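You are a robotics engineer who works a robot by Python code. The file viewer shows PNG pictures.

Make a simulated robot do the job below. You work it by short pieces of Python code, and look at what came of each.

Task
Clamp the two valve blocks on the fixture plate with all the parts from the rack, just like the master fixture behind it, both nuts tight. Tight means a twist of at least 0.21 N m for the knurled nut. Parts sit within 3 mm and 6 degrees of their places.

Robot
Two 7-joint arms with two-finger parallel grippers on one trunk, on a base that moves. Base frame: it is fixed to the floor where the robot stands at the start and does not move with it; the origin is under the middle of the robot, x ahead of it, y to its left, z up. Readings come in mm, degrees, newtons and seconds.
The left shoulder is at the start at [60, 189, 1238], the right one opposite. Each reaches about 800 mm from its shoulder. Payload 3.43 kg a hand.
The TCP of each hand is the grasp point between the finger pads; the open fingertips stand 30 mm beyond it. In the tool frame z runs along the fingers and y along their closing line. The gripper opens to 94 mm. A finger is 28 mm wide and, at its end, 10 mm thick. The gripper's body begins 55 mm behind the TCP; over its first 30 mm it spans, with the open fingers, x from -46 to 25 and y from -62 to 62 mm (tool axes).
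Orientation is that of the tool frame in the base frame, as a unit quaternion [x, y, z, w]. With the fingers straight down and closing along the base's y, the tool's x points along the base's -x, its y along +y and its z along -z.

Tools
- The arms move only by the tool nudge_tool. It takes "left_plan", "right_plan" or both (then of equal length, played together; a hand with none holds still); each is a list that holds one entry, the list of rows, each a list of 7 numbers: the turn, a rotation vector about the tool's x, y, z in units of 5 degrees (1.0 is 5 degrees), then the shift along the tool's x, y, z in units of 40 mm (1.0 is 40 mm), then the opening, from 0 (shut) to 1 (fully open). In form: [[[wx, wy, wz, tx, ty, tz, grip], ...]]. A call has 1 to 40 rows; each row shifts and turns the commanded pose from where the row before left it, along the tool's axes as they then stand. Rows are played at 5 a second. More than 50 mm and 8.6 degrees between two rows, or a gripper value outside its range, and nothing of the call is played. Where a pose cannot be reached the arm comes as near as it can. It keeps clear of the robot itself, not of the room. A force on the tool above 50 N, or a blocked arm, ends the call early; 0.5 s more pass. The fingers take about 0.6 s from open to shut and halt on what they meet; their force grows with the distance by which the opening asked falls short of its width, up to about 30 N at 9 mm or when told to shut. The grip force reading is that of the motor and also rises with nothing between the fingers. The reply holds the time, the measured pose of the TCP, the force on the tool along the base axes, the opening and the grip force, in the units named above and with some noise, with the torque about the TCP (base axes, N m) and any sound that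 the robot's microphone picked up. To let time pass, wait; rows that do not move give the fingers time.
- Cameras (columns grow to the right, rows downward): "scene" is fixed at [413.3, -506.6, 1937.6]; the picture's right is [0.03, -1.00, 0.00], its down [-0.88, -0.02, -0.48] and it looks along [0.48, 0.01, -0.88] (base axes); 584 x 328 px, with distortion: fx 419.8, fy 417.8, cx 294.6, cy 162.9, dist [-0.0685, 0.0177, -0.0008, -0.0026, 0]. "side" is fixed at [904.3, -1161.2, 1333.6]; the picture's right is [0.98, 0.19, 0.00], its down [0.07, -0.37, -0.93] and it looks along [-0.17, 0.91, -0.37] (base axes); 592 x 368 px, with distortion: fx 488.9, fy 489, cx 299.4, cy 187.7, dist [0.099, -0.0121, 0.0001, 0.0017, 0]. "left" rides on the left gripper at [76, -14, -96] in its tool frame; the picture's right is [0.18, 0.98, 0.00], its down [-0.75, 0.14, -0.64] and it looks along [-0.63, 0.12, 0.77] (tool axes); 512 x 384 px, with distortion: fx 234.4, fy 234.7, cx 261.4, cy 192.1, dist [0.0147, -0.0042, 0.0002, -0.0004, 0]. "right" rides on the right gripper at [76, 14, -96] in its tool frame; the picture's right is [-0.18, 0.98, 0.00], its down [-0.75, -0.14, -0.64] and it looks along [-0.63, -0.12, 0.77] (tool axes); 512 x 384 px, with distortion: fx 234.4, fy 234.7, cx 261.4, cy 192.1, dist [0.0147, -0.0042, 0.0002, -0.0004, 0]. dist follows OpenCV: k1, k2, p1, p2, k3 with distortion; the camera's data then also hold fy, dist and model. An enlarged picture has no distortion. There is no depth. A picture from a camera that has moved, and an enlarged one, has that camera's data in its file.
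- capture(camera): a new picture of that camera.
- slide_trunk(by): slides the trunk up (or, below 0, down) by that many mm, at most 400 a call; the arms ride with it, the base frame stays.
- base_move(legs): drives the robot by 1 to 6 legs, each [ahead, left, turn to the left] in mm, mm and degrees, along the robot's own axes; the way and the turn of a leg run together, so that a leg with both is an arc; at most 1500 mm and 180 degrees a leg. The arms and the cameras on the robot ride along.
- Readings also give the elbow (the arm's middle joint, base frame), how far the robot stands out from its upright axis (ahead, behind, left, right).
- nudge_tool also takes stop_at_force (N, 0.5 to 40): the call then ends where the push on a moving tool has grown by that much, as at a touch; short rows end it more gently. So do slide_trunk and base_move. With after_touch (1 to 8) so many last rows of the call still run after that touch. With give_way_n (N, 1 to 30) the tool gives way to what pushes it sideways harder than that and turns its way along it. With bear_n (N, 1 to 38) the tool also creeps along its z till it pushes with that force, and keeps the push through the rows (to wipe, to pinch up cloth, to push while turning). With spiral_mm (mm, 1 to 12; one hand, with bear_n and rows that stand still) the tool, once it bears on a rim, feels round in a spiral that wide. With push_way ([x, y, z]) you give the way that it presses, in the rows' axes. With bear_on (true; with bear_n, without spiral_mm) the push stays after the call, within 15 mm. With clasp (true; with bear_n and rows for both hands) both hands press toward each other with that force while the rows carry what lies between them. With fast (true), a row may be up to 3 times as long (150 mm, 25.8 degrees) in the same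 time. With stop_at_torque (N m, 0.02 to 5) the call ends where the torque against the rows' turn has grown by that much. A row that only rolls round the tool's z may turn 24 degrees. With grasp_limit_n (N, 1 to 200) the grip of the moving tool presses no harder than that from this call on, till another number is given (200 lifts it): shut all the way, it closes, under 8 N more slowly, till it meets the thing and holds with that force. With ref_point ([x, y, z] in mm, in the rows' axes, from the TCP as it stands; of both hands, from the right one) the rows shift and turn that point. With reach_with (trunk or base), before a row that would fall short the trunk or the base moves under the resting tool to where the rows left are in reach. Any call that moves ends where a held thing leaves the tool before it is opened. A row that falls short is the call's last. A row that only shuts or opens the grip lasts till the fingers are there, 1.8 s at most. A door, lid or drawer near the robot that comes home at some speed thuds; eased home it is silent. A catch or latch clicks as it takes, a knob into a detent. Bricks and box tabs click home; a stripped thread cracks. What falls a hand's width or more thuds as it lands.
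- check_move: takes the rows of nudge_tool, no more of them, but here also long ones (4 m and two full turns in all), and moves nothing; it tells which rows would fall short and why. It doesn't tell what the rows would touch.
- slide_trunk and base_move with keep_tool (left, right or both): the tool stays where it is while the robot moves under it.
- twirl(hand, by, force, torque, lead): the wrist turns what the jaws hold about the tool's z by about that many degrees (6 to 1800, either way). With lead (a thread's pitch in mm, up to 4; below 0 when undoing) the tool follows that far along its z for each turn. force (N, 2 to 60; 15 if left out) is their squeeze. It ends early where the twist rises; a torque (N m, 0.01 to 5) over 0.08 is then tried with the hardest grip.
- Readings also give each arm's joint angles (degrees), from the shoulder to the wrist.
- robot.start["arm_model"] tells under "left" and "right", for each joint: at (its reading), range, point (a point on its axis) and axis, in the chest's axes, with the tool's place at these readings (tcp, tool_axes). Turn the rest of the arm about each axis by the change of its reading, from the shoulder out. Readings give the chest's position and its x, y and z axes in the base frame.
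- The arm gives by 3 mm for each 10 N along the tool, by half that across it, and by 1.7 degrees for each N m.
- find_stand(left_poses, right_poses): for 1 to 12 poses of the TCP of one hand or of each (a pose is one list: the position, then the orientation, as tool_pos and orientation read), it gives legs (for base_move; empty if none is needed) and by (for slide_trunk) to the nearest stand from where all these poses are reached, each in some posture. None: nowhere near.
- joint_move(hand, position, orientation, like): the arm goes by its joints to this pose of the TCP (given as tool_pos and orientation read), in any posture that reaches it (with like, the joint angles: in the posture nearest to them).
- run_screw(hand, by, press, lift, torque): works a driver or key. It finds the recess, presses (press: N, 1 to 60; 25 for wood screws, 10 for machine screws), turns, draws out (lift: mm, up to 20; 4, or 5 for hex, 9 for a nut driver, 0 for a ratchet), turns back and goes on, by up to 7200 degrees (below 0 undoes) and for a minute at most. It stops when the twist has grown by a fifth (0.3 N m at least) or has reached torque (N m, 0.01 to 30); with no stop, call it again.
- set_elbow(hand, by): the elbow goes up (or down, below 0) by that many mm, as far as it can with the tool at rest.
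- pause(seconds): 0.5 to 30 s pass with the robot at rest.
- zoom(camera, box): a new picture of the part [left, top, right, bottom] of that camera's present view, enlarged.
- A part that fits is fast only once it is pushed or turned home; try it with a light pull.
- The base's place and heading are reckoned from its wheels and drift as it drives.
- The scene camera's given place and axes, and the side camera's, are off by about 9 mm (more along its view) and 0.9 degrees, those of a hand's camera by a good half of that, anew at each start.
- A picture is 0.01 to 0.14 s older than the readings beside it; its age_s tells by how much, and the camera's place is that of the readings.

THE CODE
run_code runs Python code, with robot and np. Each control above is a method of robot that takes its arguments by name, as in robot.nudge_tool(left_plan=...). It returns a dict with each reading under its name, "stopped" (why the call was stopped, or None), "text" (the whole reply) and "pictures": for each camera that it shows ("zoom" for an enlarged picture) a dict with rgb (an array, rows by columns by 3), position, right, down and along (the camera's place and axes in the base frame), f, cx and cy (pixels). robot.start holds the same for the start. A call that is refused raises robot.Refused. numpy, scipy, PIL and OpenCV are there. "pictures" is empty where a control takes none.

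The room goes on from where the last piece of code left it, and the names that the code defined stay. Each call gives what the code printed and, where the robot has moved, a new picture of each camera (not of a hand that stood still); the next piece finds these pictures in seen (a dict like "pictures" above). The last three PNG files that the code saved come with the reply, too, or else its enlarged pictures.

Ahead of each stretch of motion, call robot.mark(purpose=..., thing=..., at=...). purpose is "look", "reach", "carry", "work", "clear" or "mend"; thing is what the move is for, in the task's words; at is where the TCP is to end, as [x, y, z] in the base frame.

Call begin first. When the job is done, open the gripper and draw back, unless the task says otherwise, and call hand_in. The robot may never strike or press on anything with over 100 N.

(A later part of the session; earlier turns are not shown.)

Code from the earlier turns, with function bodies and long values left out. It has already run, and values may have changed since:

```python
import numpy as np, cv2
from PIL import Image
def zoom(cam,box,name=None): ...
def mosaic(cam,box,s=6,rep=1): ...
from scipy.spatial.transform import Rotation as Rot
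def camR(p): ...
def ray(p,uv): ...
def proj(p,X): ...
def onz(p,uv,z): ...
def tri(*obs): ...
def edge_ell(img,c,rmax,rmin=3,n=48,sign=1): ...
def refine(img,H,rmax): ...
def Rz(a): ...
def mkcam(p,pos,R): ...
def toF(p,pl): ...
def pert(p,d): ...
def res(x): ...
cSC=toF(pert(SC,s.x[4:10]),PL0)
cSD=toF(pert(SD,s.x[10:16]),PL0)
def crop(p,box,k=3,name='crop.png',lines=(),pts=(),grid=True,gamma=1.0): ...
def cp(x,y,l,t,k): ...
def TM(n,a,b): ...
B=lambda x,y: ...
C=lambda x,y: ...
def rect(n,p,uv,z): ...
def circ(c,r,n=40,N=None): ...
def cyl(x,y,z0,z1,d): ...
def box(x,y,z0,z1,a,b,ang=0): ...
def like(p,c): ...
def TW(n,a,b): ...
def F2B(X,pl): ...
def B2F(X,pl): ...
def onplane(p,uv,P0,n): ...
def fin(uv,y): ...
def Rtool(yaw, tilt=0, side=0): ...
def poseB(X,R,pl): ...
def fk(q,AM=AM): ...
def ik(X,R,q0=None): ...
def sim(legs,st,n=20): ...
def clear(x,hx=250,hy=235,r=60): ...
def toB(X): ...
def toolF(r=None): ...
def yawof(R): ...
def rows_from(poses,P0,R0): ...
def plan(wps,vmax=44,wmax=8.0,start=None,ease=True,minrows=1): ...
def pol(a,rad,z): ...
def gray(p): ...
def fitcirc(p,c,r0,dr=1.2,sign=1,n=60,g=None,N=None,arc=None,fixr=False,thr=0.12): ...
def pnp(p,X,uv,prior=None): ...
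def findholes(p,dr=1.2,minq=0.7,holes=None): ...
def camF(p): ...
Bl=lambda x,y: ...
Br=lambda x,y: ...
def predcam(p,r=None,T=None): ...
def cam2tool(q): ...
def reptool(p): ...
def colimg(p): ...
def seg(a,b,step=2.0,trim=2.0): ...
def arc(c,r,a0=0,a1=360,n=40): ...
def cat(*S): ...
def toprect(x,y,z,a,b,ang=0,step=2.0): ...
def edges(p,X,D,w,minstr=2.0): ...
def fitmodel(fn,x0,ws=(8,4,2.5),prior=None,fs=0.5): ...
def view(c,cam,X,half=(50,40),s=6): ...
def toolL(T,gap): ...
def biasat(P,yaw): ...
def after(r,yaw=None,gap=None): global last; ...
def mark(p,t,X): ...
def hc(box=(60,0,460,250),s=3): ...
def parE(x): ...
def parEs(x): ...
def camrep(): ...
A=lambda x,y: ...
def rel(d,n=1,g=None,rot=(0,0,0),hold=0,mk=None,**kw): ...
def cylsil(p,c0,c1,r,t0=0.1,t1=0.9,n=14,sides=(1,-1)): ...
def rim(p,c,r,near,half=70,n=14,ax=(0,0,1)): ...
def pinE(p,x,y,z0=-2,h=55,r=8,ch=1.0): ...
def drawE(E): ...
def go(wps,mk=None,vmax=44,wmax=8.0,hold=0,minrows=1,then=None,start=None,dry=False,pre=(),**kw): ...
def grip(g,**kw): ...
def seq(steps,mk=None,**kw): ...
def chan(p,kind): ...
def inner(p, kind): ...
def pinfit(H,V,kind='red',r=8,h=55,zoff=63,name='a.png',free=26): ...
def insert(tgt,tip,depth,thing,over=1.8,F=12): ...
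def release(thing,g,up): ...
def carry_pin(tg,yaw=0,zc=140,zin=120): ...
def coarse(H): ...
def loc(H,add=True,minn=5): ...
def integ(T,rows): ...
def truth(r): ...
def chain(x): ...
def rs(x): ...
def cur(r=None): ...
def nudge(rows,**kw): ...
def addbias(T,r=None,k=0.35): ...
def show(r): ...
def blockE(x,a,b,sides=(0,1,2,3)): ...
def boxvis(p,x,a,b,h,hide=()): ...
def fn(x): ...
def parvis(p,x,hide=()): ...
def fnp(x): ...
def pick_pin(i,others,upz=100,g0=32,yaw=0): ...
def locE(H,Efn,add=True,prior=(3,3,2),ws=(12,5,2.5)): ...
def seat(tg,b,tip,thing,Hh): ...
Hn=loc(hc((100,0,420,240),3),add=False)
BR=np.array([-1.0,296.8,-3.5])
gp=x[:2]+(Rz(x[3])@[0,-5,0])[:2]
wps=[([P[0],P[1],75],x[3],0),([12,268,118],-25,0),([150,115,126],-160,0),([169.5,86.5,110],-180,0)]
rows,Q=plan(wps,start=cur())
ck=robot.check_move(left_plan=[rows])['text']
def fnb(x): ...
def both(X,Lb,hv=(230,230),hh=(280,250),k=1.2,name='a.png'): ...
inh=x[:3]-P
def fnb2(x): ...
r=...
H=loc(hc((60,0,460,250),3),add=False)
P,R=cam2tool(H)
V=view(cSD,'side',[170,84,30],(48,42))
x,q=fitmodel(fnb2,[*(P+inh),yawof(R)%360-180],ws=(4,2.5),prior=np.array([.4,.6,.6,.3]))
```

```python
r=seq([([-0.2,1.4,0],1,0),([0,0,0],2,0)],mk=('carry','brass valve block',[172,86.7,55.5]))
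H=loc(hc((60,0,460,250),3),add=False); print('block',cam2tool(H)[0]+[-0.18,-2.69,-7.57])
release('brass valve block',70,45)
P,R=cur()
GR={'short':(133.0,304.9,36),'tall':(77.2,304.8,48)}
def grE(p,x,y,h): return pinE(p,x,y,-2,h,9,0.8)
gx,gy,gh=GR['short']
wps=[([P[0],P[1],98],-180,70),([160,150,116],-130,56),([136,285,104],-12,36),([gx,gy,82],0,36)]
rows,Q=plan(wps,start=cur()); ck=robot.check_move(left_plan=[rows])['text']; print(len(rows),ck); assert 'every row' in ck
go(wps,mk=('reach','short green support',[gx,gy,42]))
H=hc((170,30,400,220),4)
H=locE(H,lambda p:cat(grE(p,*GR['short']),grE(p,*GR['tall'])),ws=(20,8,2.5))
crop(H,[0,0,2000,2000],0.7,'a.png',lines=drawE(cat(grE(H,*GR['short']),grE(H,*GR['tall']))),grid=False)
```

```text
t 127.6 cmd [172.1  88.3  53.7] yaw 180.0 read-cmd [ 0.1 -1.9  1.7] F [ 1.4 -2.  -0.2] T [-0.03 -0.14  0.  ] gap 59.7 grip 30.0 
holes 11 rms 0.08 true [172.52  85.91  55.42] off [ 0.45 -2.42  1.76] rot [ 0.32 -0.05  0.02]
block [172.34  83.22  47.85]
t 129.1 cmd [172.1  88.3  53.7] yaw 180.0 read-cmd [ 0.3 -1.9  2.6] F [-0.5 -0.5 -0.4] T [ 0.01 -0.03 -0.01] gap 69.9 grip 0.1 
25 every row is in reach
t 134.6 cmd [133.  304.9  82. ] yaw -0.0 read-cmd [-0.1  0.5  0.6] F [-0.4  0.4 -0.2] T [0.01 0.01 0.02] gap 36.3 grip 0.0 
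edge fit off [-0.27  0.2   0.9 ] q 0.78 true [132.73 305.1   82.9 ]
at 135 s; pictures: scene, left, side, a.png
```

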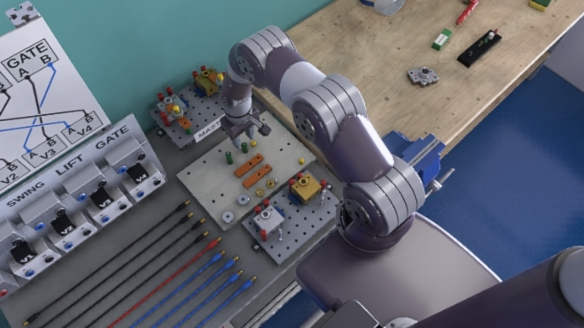

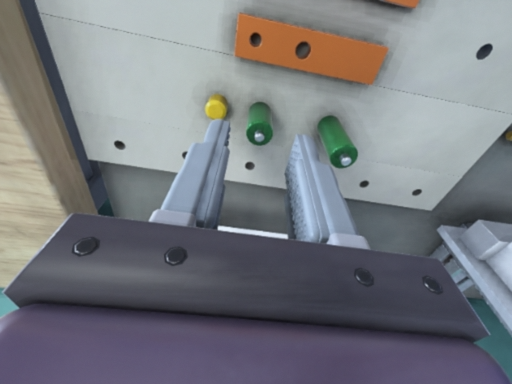

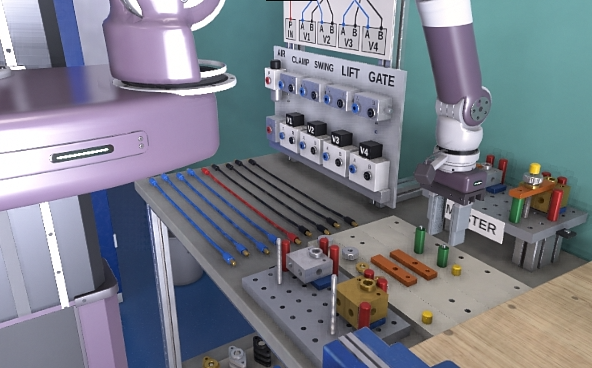

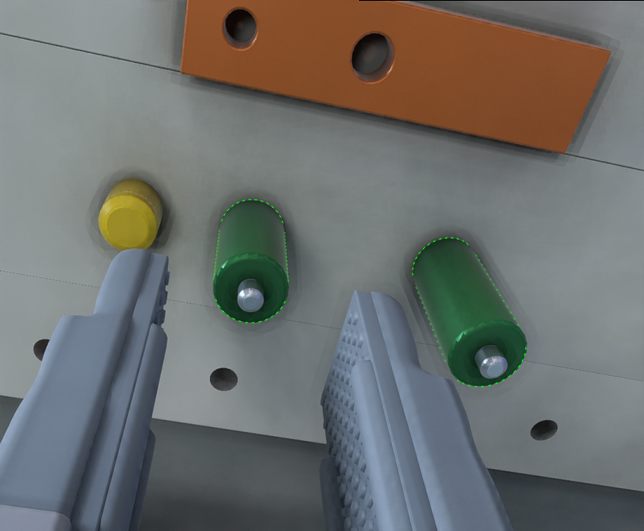

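```python
def ck_go(wps,**kw):
    rows,Q=plan(wps,start=kw.get('start') or cur(),vmax=kw.get('vmax',44)); ck=robot.check_move(left_plan=[rows])['text']
    if 'every row' not in ck: print(Q.round(1)); print(ck); raise RuntimeError('reach')
    return go(wps,**kw)
r=go([([gx,gy,66],0,32),([gx,gy,45],0,30)],vmax=18,start=cam2tool(H),then=0)
assert 15<r['left_finger_gap']<18.5 and r['stopped'] is None
P,R=cur()
wps=[([P[0],P[1],P[2]+28],0,0),([130,290,108],0,0),([106,140,126],0,0),([92,25,112],0,0),([45,0,88],0,0),([30,0,68],0,0)]
ck_go(wps,mk=('carry','short green support',[30,0,47]))
H=loc(hc((40,0,420,240),4)); V=view(cSD,'side',[30,0,25],(30,30))
b,ax,tip=pinfit(H,V,'green',9,36,47.5,free=20)
```

```text
t 136.4 cmd [133.2 304.8  44.4] yaw -0.0 read-cmd [ 0.7 -1.6 -1.2] F [-0.6  0.3  0.1] T [-0.01 -0.01 -0.02] gap 16.4 grip 30.3 
t 139.8 cmd [30. -0. 68.] yaw -0.0 read-cmd [-1.4  0.1 -2.6] F [0.3 0.7 0.3] T [ 0.01 -0.01 -0.01] gap 16.4 grip 30.0 
holes 12 rms 0.07 true [28.71 -0.22 66.23] off [-1.29 -0.22 -1.77] rot [-0.18  0.18  0.08]
pin shoulder [28.51  1.15 20.98] lean [ 2.72 -3.19] tip [27.85  1.93  7.02] in tool [-1.52  0.06 45.24] q 0.52
at 140 s; pictures: scene, left, side, a.png
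```

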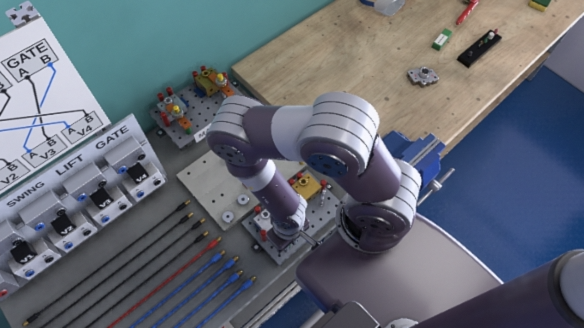

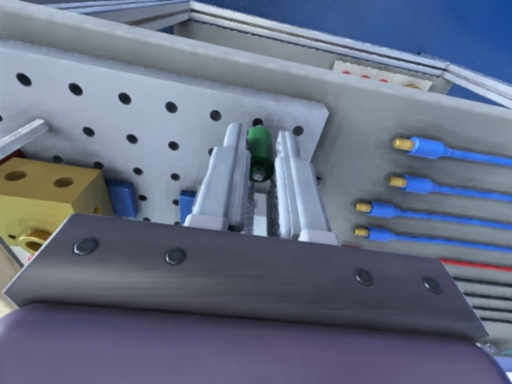

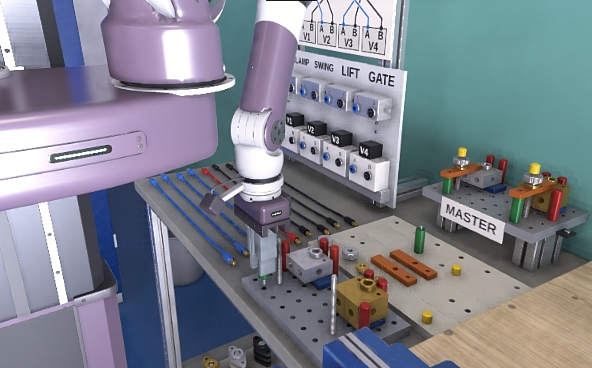

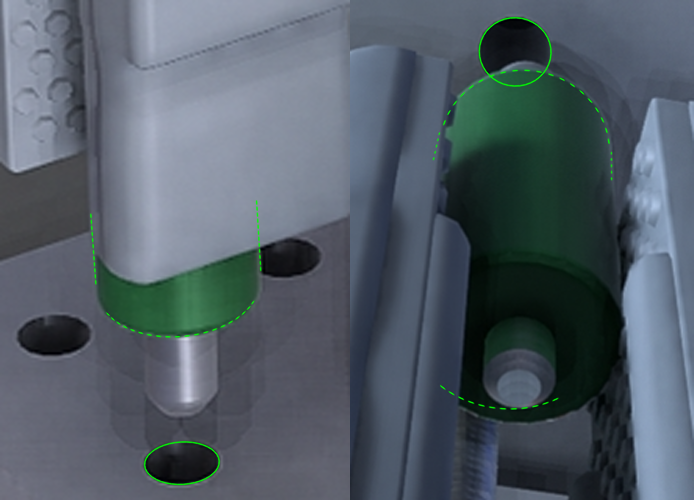

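```python
def greenfit(H,V,h,zoff,name='a.png'):
    P,R=cam2tool(H); Hc,Vc=chan(H,'green'),chan(V,'green'); r=9
    def geo(x):
        ax=np.array([np.radians(x[3]),np.radians(x[4]),1.]); return x[:3],ax/np.linalg.norm(ax)
    def fn(x):
        b,ax=geo(x)
        return [(Vc,*rim(V,b+ax*0.4,r-0.3,True,80,20,ax)),(V,*cylsil(V,b,b-ax*14,3.9,0.45,0.8,8)),
                (Hc,*rim(H,b+ax*0.5,r-0.2,True,60,20,ax)),(H,*cat(rim(H,b+ax*(h-0.6),r-0.35,False,30,12,ax),cylsil(H,b+ax*h,b+ax*(h+4),2.95,0.1,0.8,5)))]
    zt=-R[:,2]; x0=np.r_[P-zt*zoff,np.degrees(zt[0]),np.degrees(zt[1])]
    x,q=fitmodel(fn,x0,ws=(10,5,2.5),prior=np.array([2,2,3,.05,.3])); b,ax=geo(x); tip=b-ax*14
    print('shoulder',b,'lean',x[3:],'tip',tip,'in tool',R.T@(b-P),'q',q)
    F=fn(x); uv=proj(V,b+[0,0,0])[0]; uh=proj(H,b+[0,0,h*0.4])[0]; hole=[circ((30*round(b[0]/30),30*round(b[1]/30),0),4.1)]
    a=crop(V,[uv[0]-70,uv[1]-100,uv[0]+70,uv[1]+100],2.5,None,lines=drawE(F[0][1:])+drawE(F[1][1:])+hole,grid=False); c=crop(H,[uh[0]-110,uh[1]-160,uh[0]+110,uh[1]+160],500/320,None,lines=drawE(F[2][1:])+drawE(F[3][1:])+hole,grid=False)
    n=min(len(a),len(c)); Image.fromarray(np.hstack([a[:n],c[:n]])).save(name)
    return b,ax,tip
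b,ax,tip=greenfit(H,V,36,45.5)
```

```text
shoulder [28.58  1.06 20.64] lean [ 0.17 -0.1 ] tip [28.53  1.08  6.64] in tool [-1.43 -0.01 45.58] q 0.95
at 140 s; pictures: a.png
```

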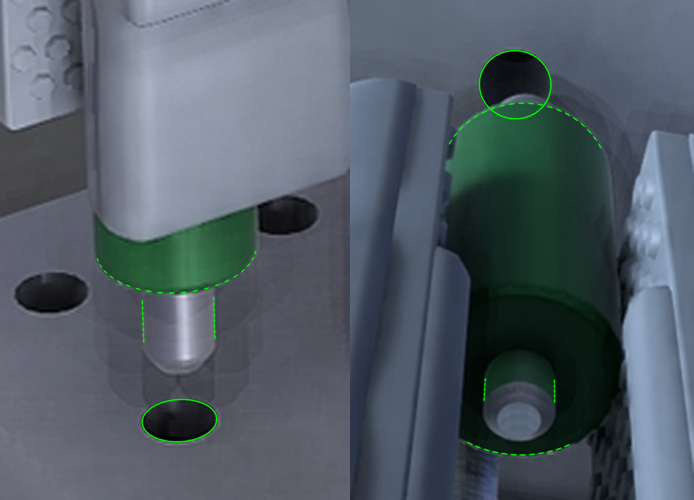

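```python
def seat(tg,b,tip,thing,Hh,box_=(40,0,460,240)):
    z0=cam2tool(Hh)[0][2]; r=insert(tg,tip,b[2],thing); Hn=loc(hc(box_,3),add=False); s=z0-cam2tool(Hn)[0][2]; print('sank %.1f of %.1f'%(s,b[2]))
    return s>b[2]-0.9
assert seat((30,0),b,tip,'short green support',H)
release('short green support',32,40)
P,R=cur(); gx,gy,gh=GR['tall']
wps=[([P[0],P[1],84],0,32),([62,12,122],0,34),([80,200,116],0,36),([gx,gy-10,104],0,36),([gx,gy,92],0,36)]
ck_go(wps,mk=('reach','tall green support',[gx,gy,55]))
H=hc((190,50,340,200),5)
H=locE(H,lambda p:grE(p,*GR['tall']),ws=(25,10,3))
r=go([([gx,gy,76],0,32),([gx,gy,55.5],0,30)],vmax=18,start=cam2tool(H),then=0)
assert 15<r['left_finger_gap']<18.5 and r['stopped'] is None
P,R=cur()
wps=[([P[0],P[1],P[2]+28],0,0),([80,290,118],0,0),([104,140,136],0,0),([118,25,124],0,0),([165,0,100],0,0),([180,0,78],0,0)]
ck_go(wps,mk=('carry','tall green support',[180,0,57]))
H=loc(hc((100,0,480,240),4)); V=view(cSD,'side',[180,0,25],(30,30))
b,ax,tip=greenfit(H,V,48,57.5)
```

```text
t 141.8 cmd [31.  -1.2 44.9] yaw 0.0 read-cmd [-1.3  0.7  1.9] F [-0.5 -2.6  1.7] T [-0.12  0.06 -0.02] gap 16.4 grip 30.1 
holes 12 rms 0.05 true [30.41 -0.99 45.6 ] off [-0.61  0.17  0.66] rot [-0.09  0.15  0.05]
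sank 20.6 of 20.6
t 142.6 cmd [31.  -1.2 44.9] yaw 0.0 read-cmd [-0.7  0.2  0.4] F [-0.4  0.3 -0.1] T [ 0.02 -0.01 -0.01] gap 31.4 grip 0.1 
t 145.7 cmd [ 77.2 304.8  92. ] yaw -0.0 read-cmd [ 0.6 -0.4  0.1] F [ 0.3  0.8 -0.1] T [ 0.02 -0.04  0.02] gap 35.4 grip 0.1 
edge fit off [ 0.11 -0.04  1.3 ] q 0.77 true [ 77.31 304.76  93.3 ]
t 148.0 cmd [ 77.1 304.8  54.7] yaw -0.0 read-cmd [ 1.3 -1.2  0. ] F [-0.7  0.6 -0.1] T [ 0.    0.   -0.01] gap 16.6 grip 29.8 
t 151.3 cmd [180.  -0.  78.] yaw -0.0 read-cmd [ 0.9 -1.5 -1.3] F [-0.1  0.3 -0.9] T [ 0.01 -0.02 -0.01] gap 16.6 grip 30.4 
holes 10 rms 0.02 true [181.74  -1.16  76.22] off [ 1.74 -1.16 -1.78] rot [-0.18  0.12 -0.16]
shoulder [181.56  -0.39  19.8 ] lean [ 0.17 -0.  ] tip [181.52  -0.38   5.8 ] in tool [-0.95  0.07 56.42] q 0.87
at 151 s; pictures: scene, left, side, a.png
```

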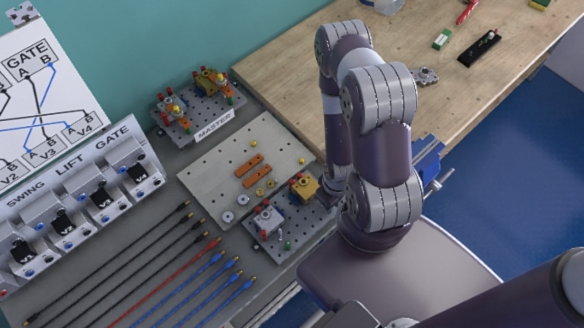

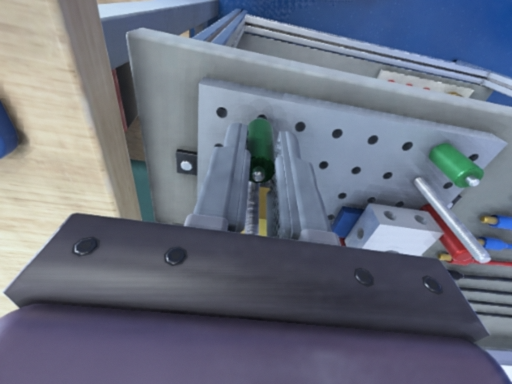

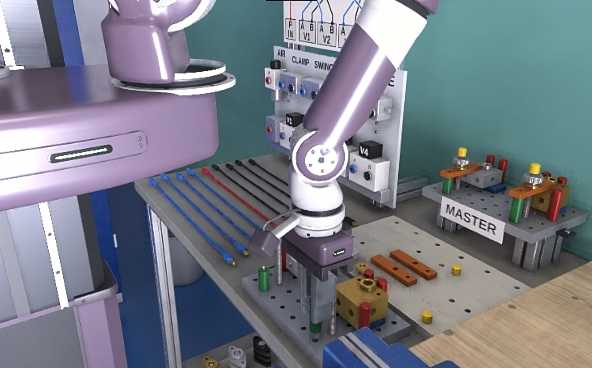

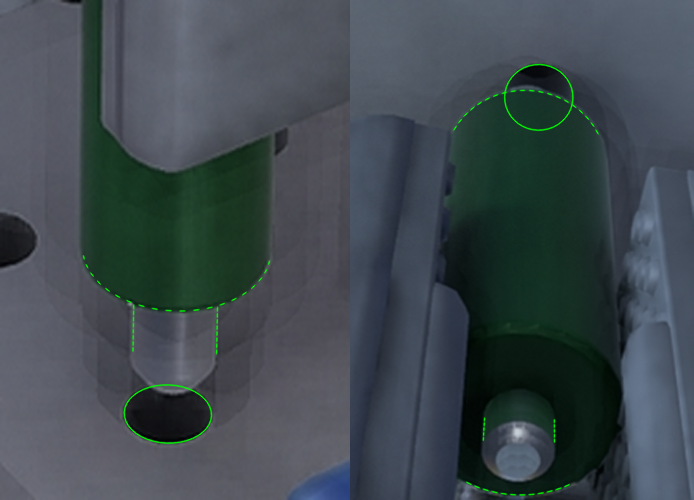

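```python
assert seat((180,0),b,tip,'tall green support',H,(100,0,500,240))
release('tall green support',32,40)
P,R=cur()
STR={'B':(110.1,214.8,0.3),'A':(114.2,257.3,0.3)}
def strapE(p,x,holes=True,hide=()):
    c=np.array(x[:3]); d=Rz(x[3])@[1,0,0]; m=c-5*d
    S=[boxvis(p,[*m,x[3]],93.7,21.8,9.8,hide)]
    if holes: S+=[arc(c,4.75,n=30),arc(c+30*d,3.75,n=24)]
    return cat(*S)
sx,sy,sa=STR['B']
wps=[([P[0],P[1],96],0,32),([145,10,134],12,32),([112,130,118],62,32),([sx,sy-6,82],88,32),([sx,sy,60],90,32)]
ck_go(wps,mk=('reach','orange strap',[sx,sy,30]))
H=hc((150,0,380,230),4)
xs,q=fitmodel(lambda x:[(H,*strapE(H,x))],[sx,sy,8,sa],ws=(18,7,2.5),prior=np.array([3,3,2,1])); print(xs,q)
for k,r0 in ((0,4.75),(30,3.75)): print(fitcirc(H,xs[:3]+Rz(xs[3])@[k,0,0],r0,0.8,sign=0))
crop(H,[0,0,2000,2000],0.8,'a.png',lines=drawE(strapE(H,xs)),grid=False)
```

```text
t 153.3 cmd [179.1  -0.   55.8] yaw -0.1 read-cmd [ 0.4 -0.7  1.4] F [ 2.2 -2.   1.2] T [-0.12 -0.11  0.02] gap 16.6 grip 29.9 
holes 10 rms 0.05 true [179.67  -0.21  56.42] off [ 0.59 -0.19  0.64] rot [-0.22 -0.08 -0.14]
sank 19.8 of 19.8
t 154.1 cmd [179.1  -0.   55.8] yaw -0.1 read-cmd [-0.   0.2 -0.1] F [-0.6  0.3  1. ] T [-0.01  0.01  0.02] gap 31.6 grip 0.0 
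t 158.1 cmd [110.1 214.8  60. ] yaw 90.0 read-cmd [-1.2  0.9  0.6] F [-0.1  0.4  0. ] T [0.01 0.01 0.01] gap 31.6 grip 0.1 
Traceback (most recent call last):
  File "code68", line 15, in <module>
    xs,q=fitmodel(lambda x:[(H,*strapE(H,x))],[sx,sy,8,sa],ws=(18,7,2.5),prior=np.array([3,3,2,1])); print(xs,q)
         ~~~~~~~~^^^^^^^^^^^^^^^^^^^^^^^^^^^^^^^^^^^^^^^^^^^^^^^^^^^^^^^^^^^^^^^^^^^^^^^^^^^^^^^^^^
  File "code24", line 35, in fitmodel
    s=least_squares(rs,x,loss='cauchy',f_scale=fs*max(1,w/3)); x=s.x
  File "code24", line 33, in rs
    r=np.concatenate([((proj(p,X)-m[0])*m[1]).sum(1)[m[2]] for (p,X,D),m in zip(fn(x),M)])
                        ~~~~~~~~~^~~~~
ValueError: operands could not be broadcast together with shapes (171,2) (216,2)
at 158 s; pictures: scene, left, side, 660_zoom.png, 661_zoom.png, 662_zoom.png
```

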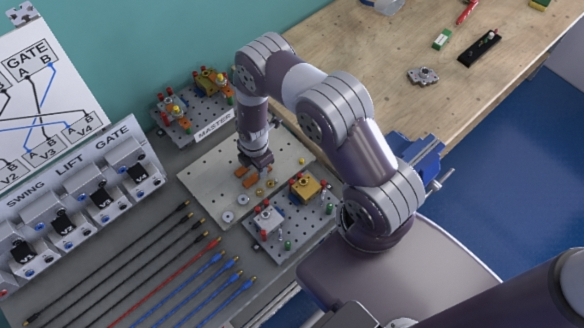

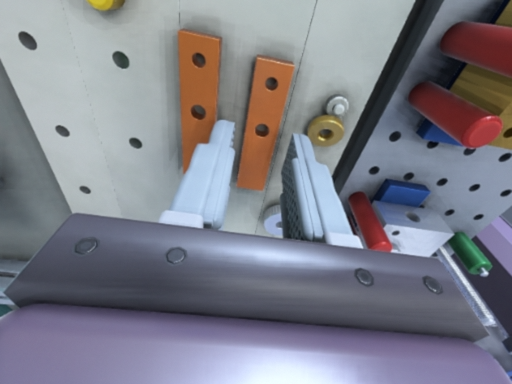

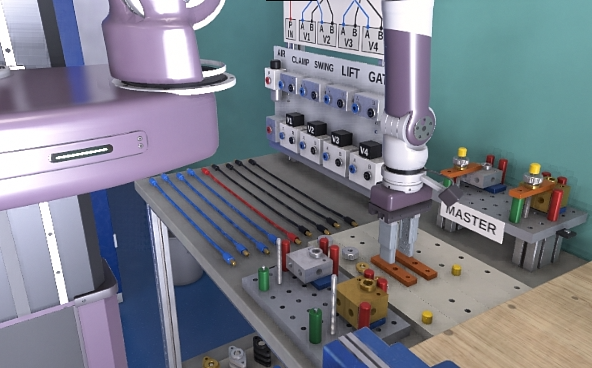

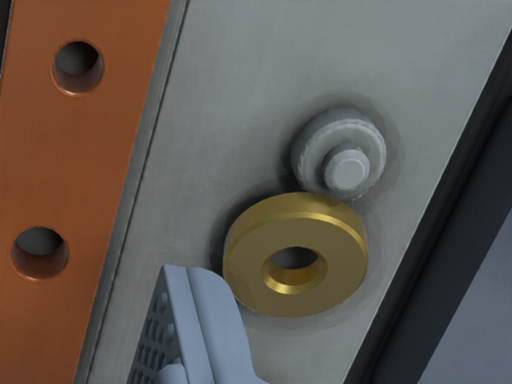

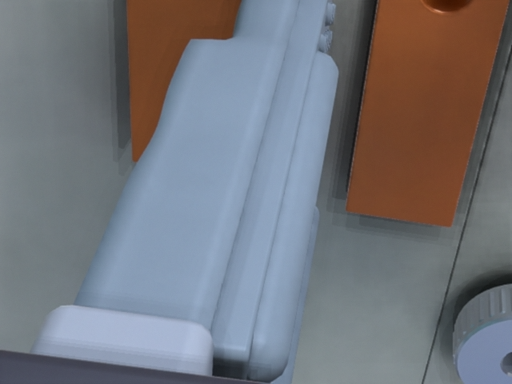

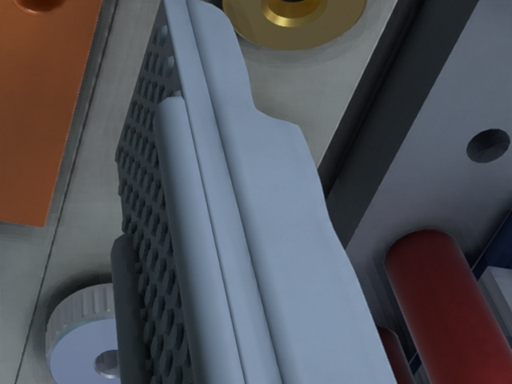

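```python
def strapE(p,x,holes=True):
    c=np.array(x[:3]); d=Rz(x[3])@[1,0,0]; m=c-5*d
    Tt=toprect(*m,93.7,21.8,x[3]); S=Tt+[toprect(m[0],m[1],m[2]-9.8,94,22,x[3])[1]]
    if holes: S+=[arc(c,4.75,n=30),arc(c+30*d,3.9,n=24)]
    return cat(*S)
xs,q=fitmodel(lambda x:[(H,*strapE(H,x))],[sx,sy,8,sa],ws=(18,7,2.5),prior=np.array([3,3,2,1])); print(xs,q)
for k,r0 in ((0,4.75),(30,3.75)): print(fitcirc(H,xs[:3]+Rz(xs[3])@[k,0,0],r0,0.8,sign=0))
Ht=pert(H,np.r_[np.array([sx,sy,8])-xs[:3],0,0,0])
def tarc(c,N,r,a0=0,a1=360,n=40):
    X,D=arc((0,0,0),r,a0,a1,n); return X@N.T+c,D@N.T
def wN(x): return Rot.from_rotvec(np.radians([x[3],x[4],0])).as_matrix()
def fw(x):
    N=wN(x); c=x[:3]
    return [(p,*cat(tarc(c,N,5.5),rim(p,c-N[:,2]*0.5,11.85,False,75,20,N[:,2]),rim(p,c-N[:,2]*5.5,11.85,True,75,20,N[:,2]))) for p in (Ht,cSD,cSC)]
xw,q=fitmodel(fw,[115.6,171.2,7.1,-2,-17],ws=(8,4,2.5)); print('washer',xw,q,wN(xw)[:,2]); W2x=xw.copy()
F=fw(xw); ims=[]
for (p,X,D),k in zip(F,(1.5,3,5)):
    uv=proj(p,xw[:3])[0]; hw=int(180/k); ims.append(crop(p,[uv[0]-hw,uv[1]-hw,uv[0]+hw,uv[1]+hw],k,None,lines=drawE((X,D)),grid=False)[:358,:358])
Image.fromarray(np.hstack(ims)).save('b.png')
crop(H,[250,150,650,820],0.8,'a.png',lines=drawE(strapE(H,xs)),grid=False)
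```

```text
[111.24 213.77   7.33   0.  ] 0.58
(array([111.3 , 213.6 ,   7.33]), np.float64(4.743206434256692), np.float64(0.5666666666666667))
(array([141.15, 213.63,   7.33]), np.float64(3.6007843801721298), np.float64(0.5666666666666667))
washer [115.09 171.65   7.47  -4.12 -18.45] 0.74 [-0.32  0.07  0.95]
at 158 s; pictures: b.png, a.png
```

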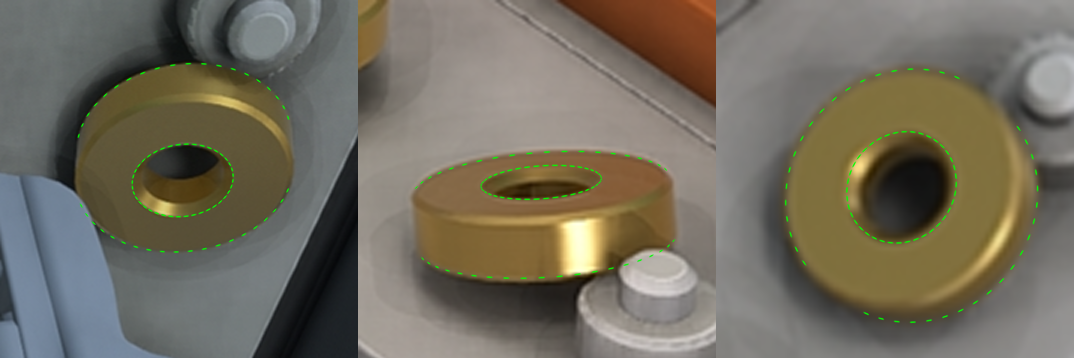

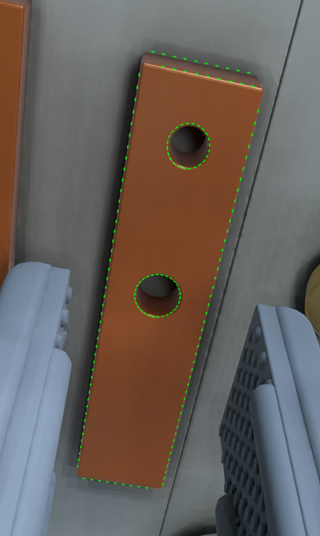

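```python
def pick_strap(xs):
    yw=90+xs[3]
    r=go([([xs[0],xs[1],46],yw,31),([xs[0],xs[1],xs[2]+21.8],yw,30)],vmax=16,then=0)
    assert 19<r['left_finger_gap']<22.6 and r['stopped'] is None
def strapfit(H,V,name='a.png',zoff=22):
    P,R=cam2tool(H); Vc=chan(V,'orange')
    def fn(x):
        c=np.array(x[:3]); Rr=Rz(x[3])@Rot.from_euler('y',x[4],degrees=True).as_matrix()
        def tf(E): return E[0]@Rr.T+c,E[1]@Rr.T
        hE=cat(arc((0,0,0),4.75,n=30),arc((30,0,0),3.65,n=24),seg((42,-11,-9.8),(42,11,-9.8)),seg((16,-10.9,0),(42,-10.9,0)),seg((16,10.9,0),(42,10.9,0)),seg((-51.9,-6,0),(-51.9,6,0)))
        vE=cat(seg((42,-11,-9.9),(42,11,-9.9)),seg((20,11,-9.9),(42,11,-9.9)),seg((-52,11,-9.9),(-20,11,-9.9)),seg((20,-10.9,0),(42,-10.9,0)),seg((42,-11,-10),(42,-11,0),1,1),seg((-52,11,-10),(-52,11,0),1,1))
        return [(H,*tf(hE)),(Vc,*tf(vE))]
    x,q=fitmodel(fn,[*(P+R[:,2]*zoff),yawof(R)-90,0],ws=(12,5,2.5),prior=np.array([1,3,2,.5,1.5])); print('strap',x,'q',q,'in tool',R.T@(x[:3]-P))
    F=fn(x); uv=proj(V,x[:3]+[0,0,-5])[0]; uh=proj(H,x[:3])[0]
    a=crop(V,[uv[0]-230,uv[1]-150,uv[0]+230,uv[1]+150],1.6,None,lines=drawE(F[1][1:]),grid=False); c=crop(H,[uh[0]-160,uh[1]-380,uh[0]+160,uh[1]+300],480/680,None,lines=drawE(F[0][1:]),grid=False)
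    n=max(len(a),len(c)); pad=lambda m:np.pad(m,((0,n-len(m)),(0,0),(0,0))); Image.fromarray(np.hstack([pad(a),pad(c)])).save(name)
    return x
pick_strap(xs)
P,R=cur()
wps=[([P[0],P[1],62],90,0),([100,190,112],76,0),([40,55,132],8,0),([30,30,122],0,0)]
ck_go(wps,mk=('carry','orange strap',[30,30,68]))
H=loc(hc((60,0,420,240),4)); V=view(cSD,'side',[30,35,95],(48,32))
xs=strapfit(H,V)
```

```text
t 159.7 cmd [111.2 213.8  29.1] yaw 90.0 read-cmd [0.6 1.2 0.5] F [ 0.2 -0.7  0.7] T [ 0.01 -0.02  0.01] gap 21.1 grip 29.6 
t 163.1 cmd [ 30.  30. 122.] yaw -0.0 read-cmd [ 0.3 -2.1  0.5] F [0. 0. 0.] T [0.01 0.   0.01] gap 21.1 grip 30.0 
holes 15 rms 0.06 true [ 29.87  29.2  122.43] off [-0.13 -0.8   0.43] rot [-0.09  0.11 -0.26]
strap [ 29.88  30.03 100.92 -89.96   0.11] q 0.68 in tool [-0.86 -0.05 21.51]
at 163 s; pictures: scene, left, side, a.png
```

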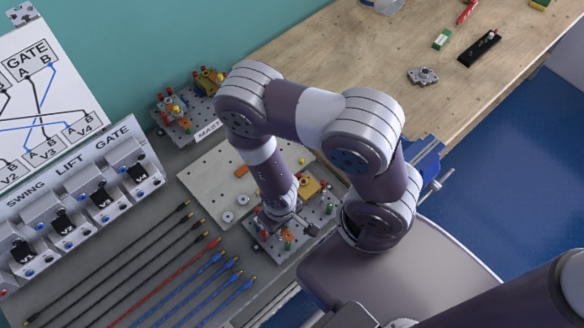

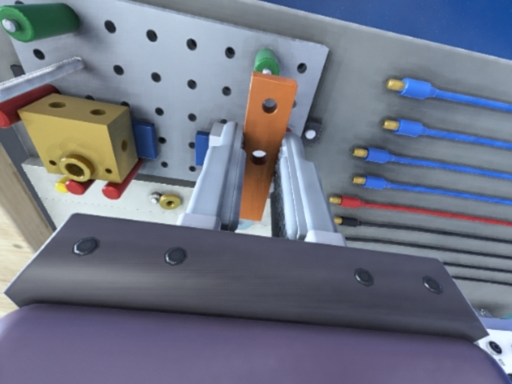

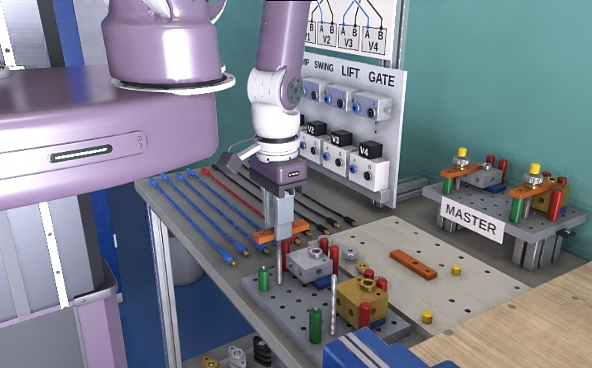

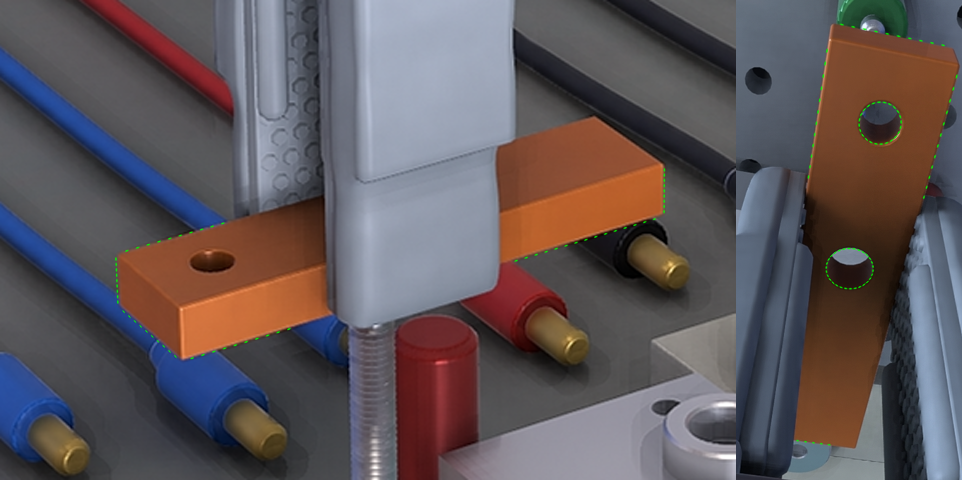

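```python
def slide_down(tg,c,depth,thing,over=1.5,F=12,step=5.0):
    d=np.r_[np.array(tg)-c[:2],0]; n=int(np.ceil((depth+over-1)/step))
    return seq([(d+[0,0,-1],1,0),([0,0,-(depth+over-1)],n,0),([0,0,0],2,0)],mk=('carry',thing),stop_at_force=F)
r=slide_down((30,30),xs,xs[2]-46,'orange strap')
H=loc(hc((20,0,420,240),4),add=False); V=view(cSD,'side',[30,35,42],(48,32))
xs=strapfit(H,V,zoff=21.5)
```

```text
t 166.3 cmd [30.1 29.7 65.7] yaw -0.1 read-cmd [-0.8  1.   0.6] F [-0.3  0.4  2.3] T [-0.06 -0.    0.01] gap 21.1 grip 29.9 
holes 16 rms 0.11 true [30.31 29.99 67.38] off [0.23 0.3  1.65] rot [-0.18  0.07 -0.1 ]
strap [ 30.15  30.82  46.06 -89.57  -0.13] q 0.79 in tool [-0.91  0.12 21.32]
at 166 s; pictures: scene, left, side, a.png
```

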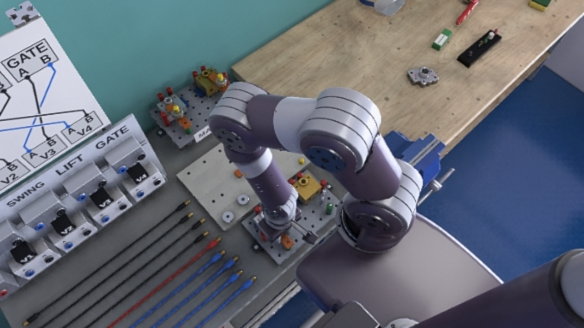

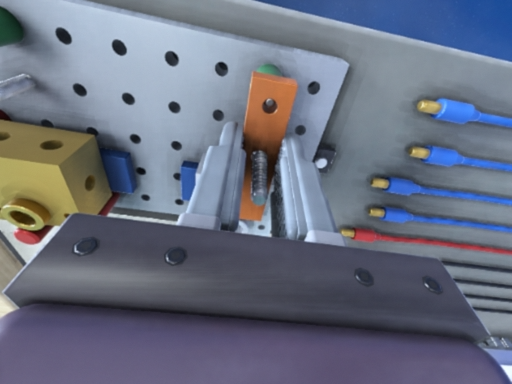

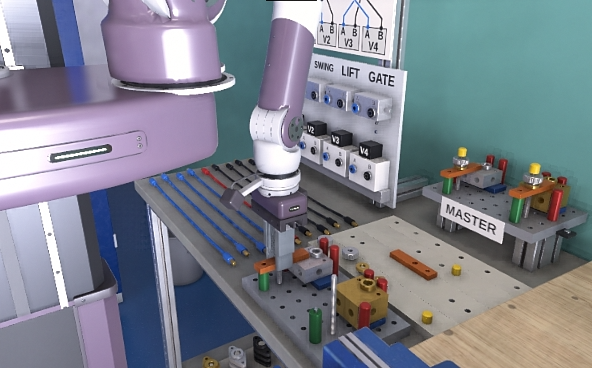

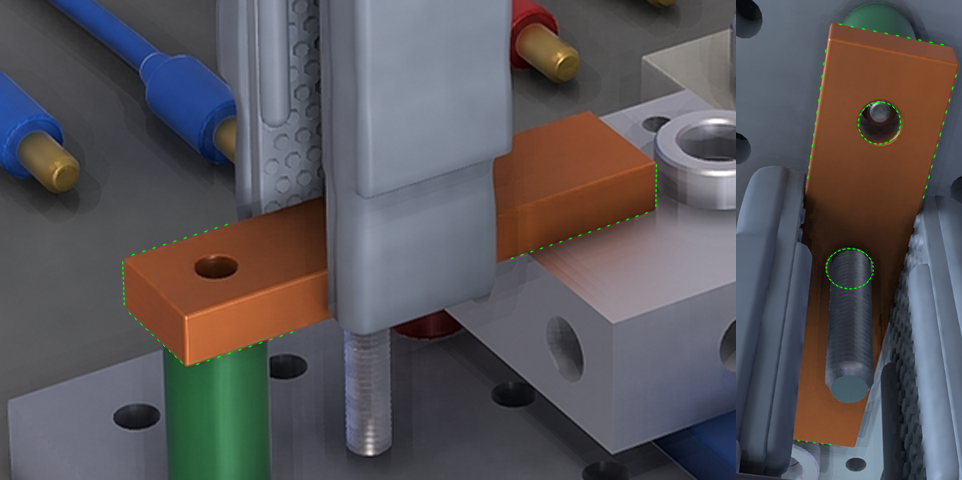

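```python
release('orange strap',32,55)
P,R=cur(); sx,sy,sa=STR['A']
wps=[([P[0],P[1],118],0,32),([48,70,130],16,32),([sx-3,sy-14,92],86,34),([sx,sy,60],90,34)]
ck_go(wps,mk=('reach','orange strap',[sx,sy,30]))
H=hc((190,10,340,220),4)
xs,q=fitmodel(lambda x:[(H,*strapE(H,x))],[sx,sy,8,sa],ws=(18,7,2.5),prior=np.array([3,3,2,1])); print(xs,q)
assert q>0.5 and abs(xs[2]-8)<3.5
pick_strap(xs)
P,R=cur()
wps=[([P[0],P[1],62],90,0),([122,232,120],76,0),([173,58,144],8,0),([180,30,133],0,0)]
ck_go(wps,mk=('carry','orange strap',[180,30,80]))
H=loc(hc((100,0,480,240),4)); V=view(cSD,'side',[180,35,105],(56,38))
xs=strapfit(H,V)
```

```text
t 167.5 cmd [30.1 29.7 65.7] yaw -0.1 read-cmd [ 0.1  0.5 -0.2] F [-0.   0.4 -0.5] T [-0.01 -0.01 -0.01] gap 31.8 grip 0.0 
t 170.8 cmd [114.2 257.3  60. ] yaw 90.0 read-cmd [ 1.1 -1.1  1.2] F [ 1.  -0.4 -0.9] T [ 0.01 -0.03  0.04] gap 33.1 grip 0.0 
[113.41 257.5    7.73  -0.03] 0.64
t 172.1 cmd [113.4 257.5  29.5] yaw 90.0 read-cmd [0.9 0.7 0.8] F [ 0.  -0.8  0.5] T [-0.04  0.01  0.01] gap 20.9 grip 30.4 
t 175.9 cmd [180.  30. 133.] yaw -0.0 read-cmd [-0.4 -0.4  0.7] F [ 0.2 -0.7 -0.8] T [-0.02  0.01  0.  ] gap 20.9 grip 29.9 
holes 11 rms 0.04 true [180.22  30.1  133.78] off [0.22 0.1  0.78] rot [0.25 0.02 0.08]
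strap [180.12  30.44 111.66 -89.39   0.19] q 0.63 in tool [-0.24  0.09 22.11]
at 176 s; pictures: scene, left, side, a.png
```

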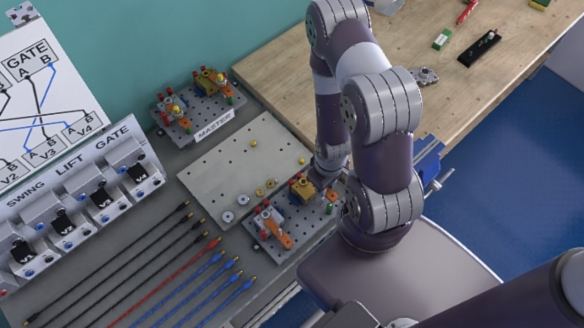

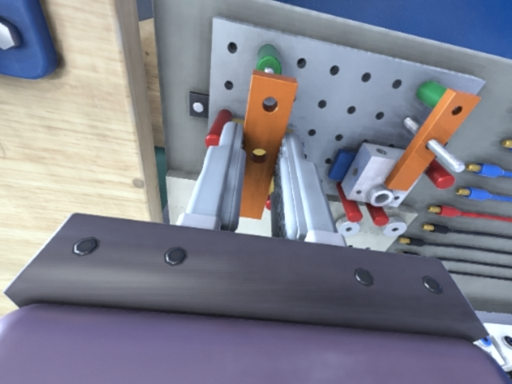

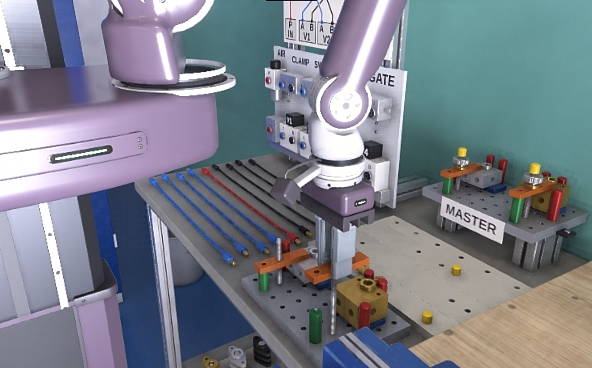

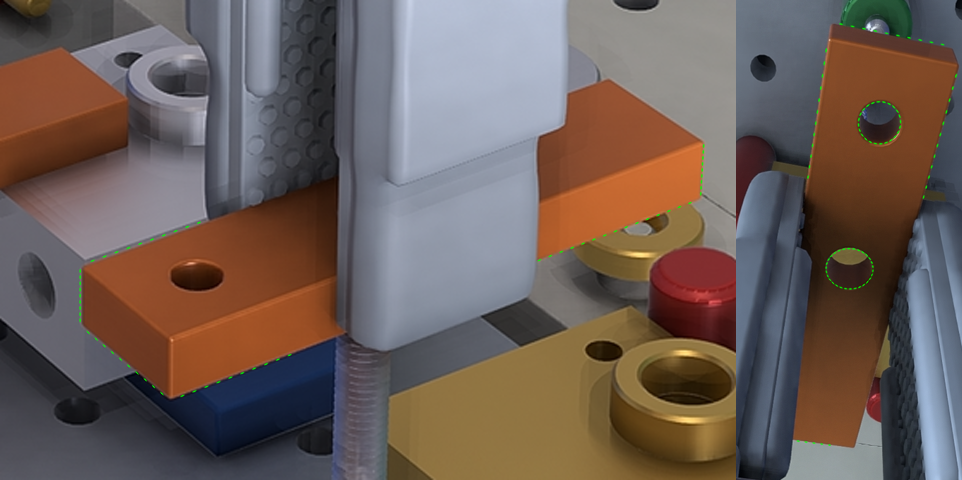

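```python
def seq(steps,mk=None,**kw):
    """steps: (d, n, gap[, turn about z in deg]) in plate axes"""
    P,R=cur(); poses=[]; Pn,Rn=P.copy(),R.copy()
    for st in steps:
        d,n,g=st[:3]; w=np.array(st[3] if len(st)>3 else (0,0,0),float)
        for k in range(n):
            Pn=Pn+np.array(d,float)/n; Rn=Rot.from_rotvec(np.radians(w)/n).as_matrix()@Rn; poses.append((Pn,Rn,g/94.))
    rows=[[0. if abs(v)<1e-9 else v for v in w] for w in rows_from(poses,P,R)]
    if mk: mark(mk[0],mk[1],mk[2] if len(mk)>2 else Pn)
    return after(nudge(rows,**kw),gap=steps[-1][2])
def slide_down(tg,c,depth,thing,over=1.5,F=12,step=5.0,turn=(0,0,0)):
    d=np.r_[np.array(tg)-c[:2],0]; n=int(np.ceil((depth+over-1)/step))
    return seq([(d+[0,0,-1],1,0,turn),([0,0,-(depth+over-1)],n,0),([0,0,0],2,0)],mk=('carry',thing),stop_at_force=F)
r=slide_down((180,30),xs,xs[2]-58,'orange strap',turn=(0,0,-0.5))
H=loc(hc((100,0,500,240),4),add=False); V=view(cSD,'side',[180,35,54],(56,38))
xs=strapfit(H,V,zoff=22,name='b.png')
assert abs(xs[2]-58)<0.7 and r['stopped'] is None
release('orange strap',32,55)
P,R=cur()
W1p=(77.1,169.2,11.0)
wps=[([P[0],P[1],130],0,32),([155,70,138],0,32),([84,160,100],0,32),([W1p[0],W1p[1],64],0,32)]
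ck_go(wps,mk=('reach','washer',[W1p[0],W1p[1],35]))
H=hc((150,20,400,200),4)
def washE(p,c,N=np.eye(3)): return cat(tarc(c,N,5.5),rim(p,c-N[:,2]*0.5,11.85,False,75,20,N[:,2]),rim(p,c-N[:,2]*5.5,11.85,True,75,20,N[:,2]))
H=locE(H,lambda p:cat(washE(p,np.array(W1p)),washE(p,W2x[:3],wN(W2x)),arc((27.4,181.8,14),4.3)),ws=(16,6,2.5))
crop(H,[0,0,2000,2000],0.7,'a.png',lines=drawE(cat(washE(H,np.array(W1p)),washE(H,W2x[:3],wN(W2x)),arc((27.4,181.8,14),4.3))),grid=False)
```

```text
t 178.8 cmd [180.   29.6  78.1] yaw -0.5 read-cmd [-0.9 -1.5  1.8] F [-1.9  1.9  7.3] T [-0.16  0.08 -0.04] gap 20.9 grip 29.7 
holes 13 rms 0.08 true [179.95  29.44  80.24] off [-0.01 -0.16  2.14] rot [0.   0.03 0.03]
strap [179.87  29.94  58.07 -89.94  -0.19] q 0.69 in tool [-0.47  0.07 22.17]
t 179.8 cmd [180.   29.6  78.1] yaw -0.5 read-cmd [-0.2 -0.6  0.8] F [-0.2 -0.2  0. ] T [ 0.    0.   -0.03] gap 31.9 grip 0.0 
t 181.7 cmd [ 77.1 169.2  64. ] yaw -0.0 read-cmd [-1.4  0.2 -2.2] F [ 0.3  0.5 -0.6] T [-0.    0.04  0.  ] gap 31.9 grip 0.0 
edge fit off [-1.47 -0.82 -0.43] q 0.28 true [ 75.63 168.38  63.57]
Traceback (most recent call last):
  File "code73", line 26, in <module>
    H=locE(H,lambda p:cat(washE(p,np.array(W1p)),washE(p,W2x[:3],wN(W2x)),arc((27.4,181.8,14),4.3)),ws=(16,6,2.5))
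  File "code56", line 19, in locE
    assert q>0.55
           ^^^^^^
AssertionError
at 182 s; pictures: scene, left, side, b.png
```

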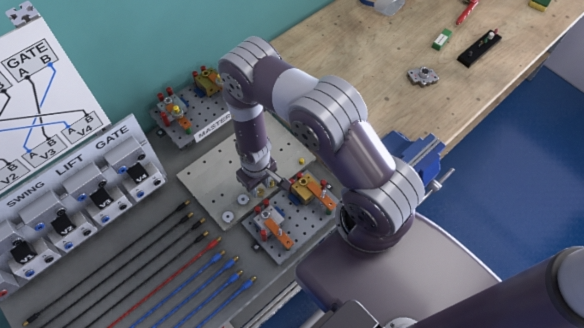

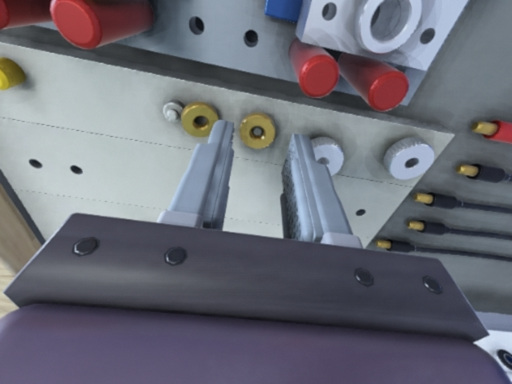

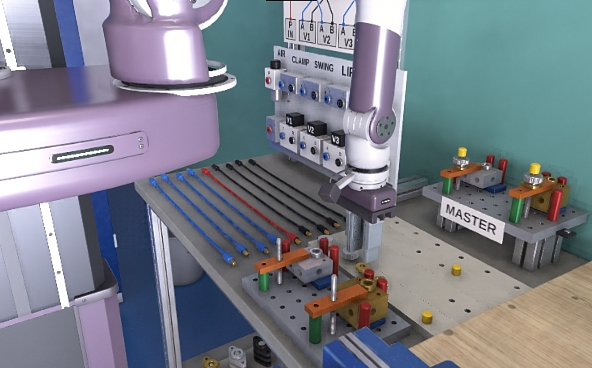

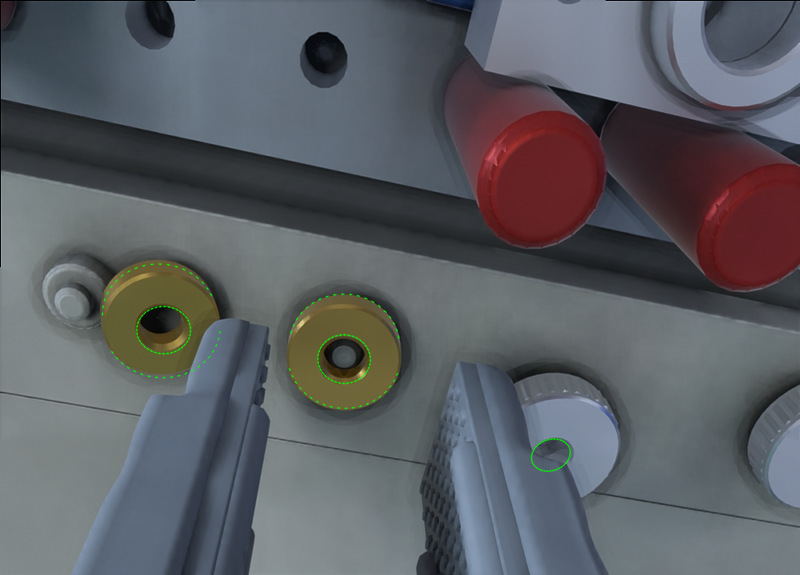

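```python
def toolE(T,gap,side=1):
    P,R=T; S=[]
    for y in (39.6,21.75,-21.75,-39.6):
        a=np.linspace(0,2*np.pi,12,endpoint=False); S.append((np.c_[24.45+0*a,y+2.4*np.cos(a),-64.16+2.4*np.sin(a)],np.c_[0*a,-np.sin(a),np.cos(a)]))
    S.append(seg((24.45,-46,-55.75),(24.45,46,-55.75),3))
    X,D=cat(*S); return X@R.T+P,D@R.T
H=hc((130,0,450,200),4); V=view(cSD,'side',cur()[0]+[0,0,40],(40,45))
def Eh(p): return cat(washE(p,np.array(W1p)),arc((-34.85,169.8,14),4.4),rim(p,(-34.85,169.8,13.5),14.9,False),arc((90,120,0),4.1),arc((120,120,0),4.1))
def fn(x):
    p=pert(H,np.r_[x,0,0,0]); return [(p,*Eh(p)),(V,*toolE(cam2tool(p),32))]
x,q=fitmodel(fn,[-1.5,-0.8,-0.4],ws=(8,4,2.5),prior=np.array([3,3,3.])); print(x,q); F=fn(x); H=F[0][0]; Tt=cam2tool(H); print(Tt[0])
a=crop(H,[0,0,2000,2000],0.7,None,lines=drawE(F[0][1:]),grid=False); c=crop(V,[0,0,2000,2000],len(a)/len(V['rgb']),None,lines=drawE(F[1][1:]),grid=False)
n=min(len(a),len(c)); Image.fromarray(np.hstack([a[:n],c[:n]])).save('a.png')
```

```text
[-1.5  -0.54 -1.48] 0.55
[ 75.6  168.66  62.52]
at 182 s; pictures: a.png
```

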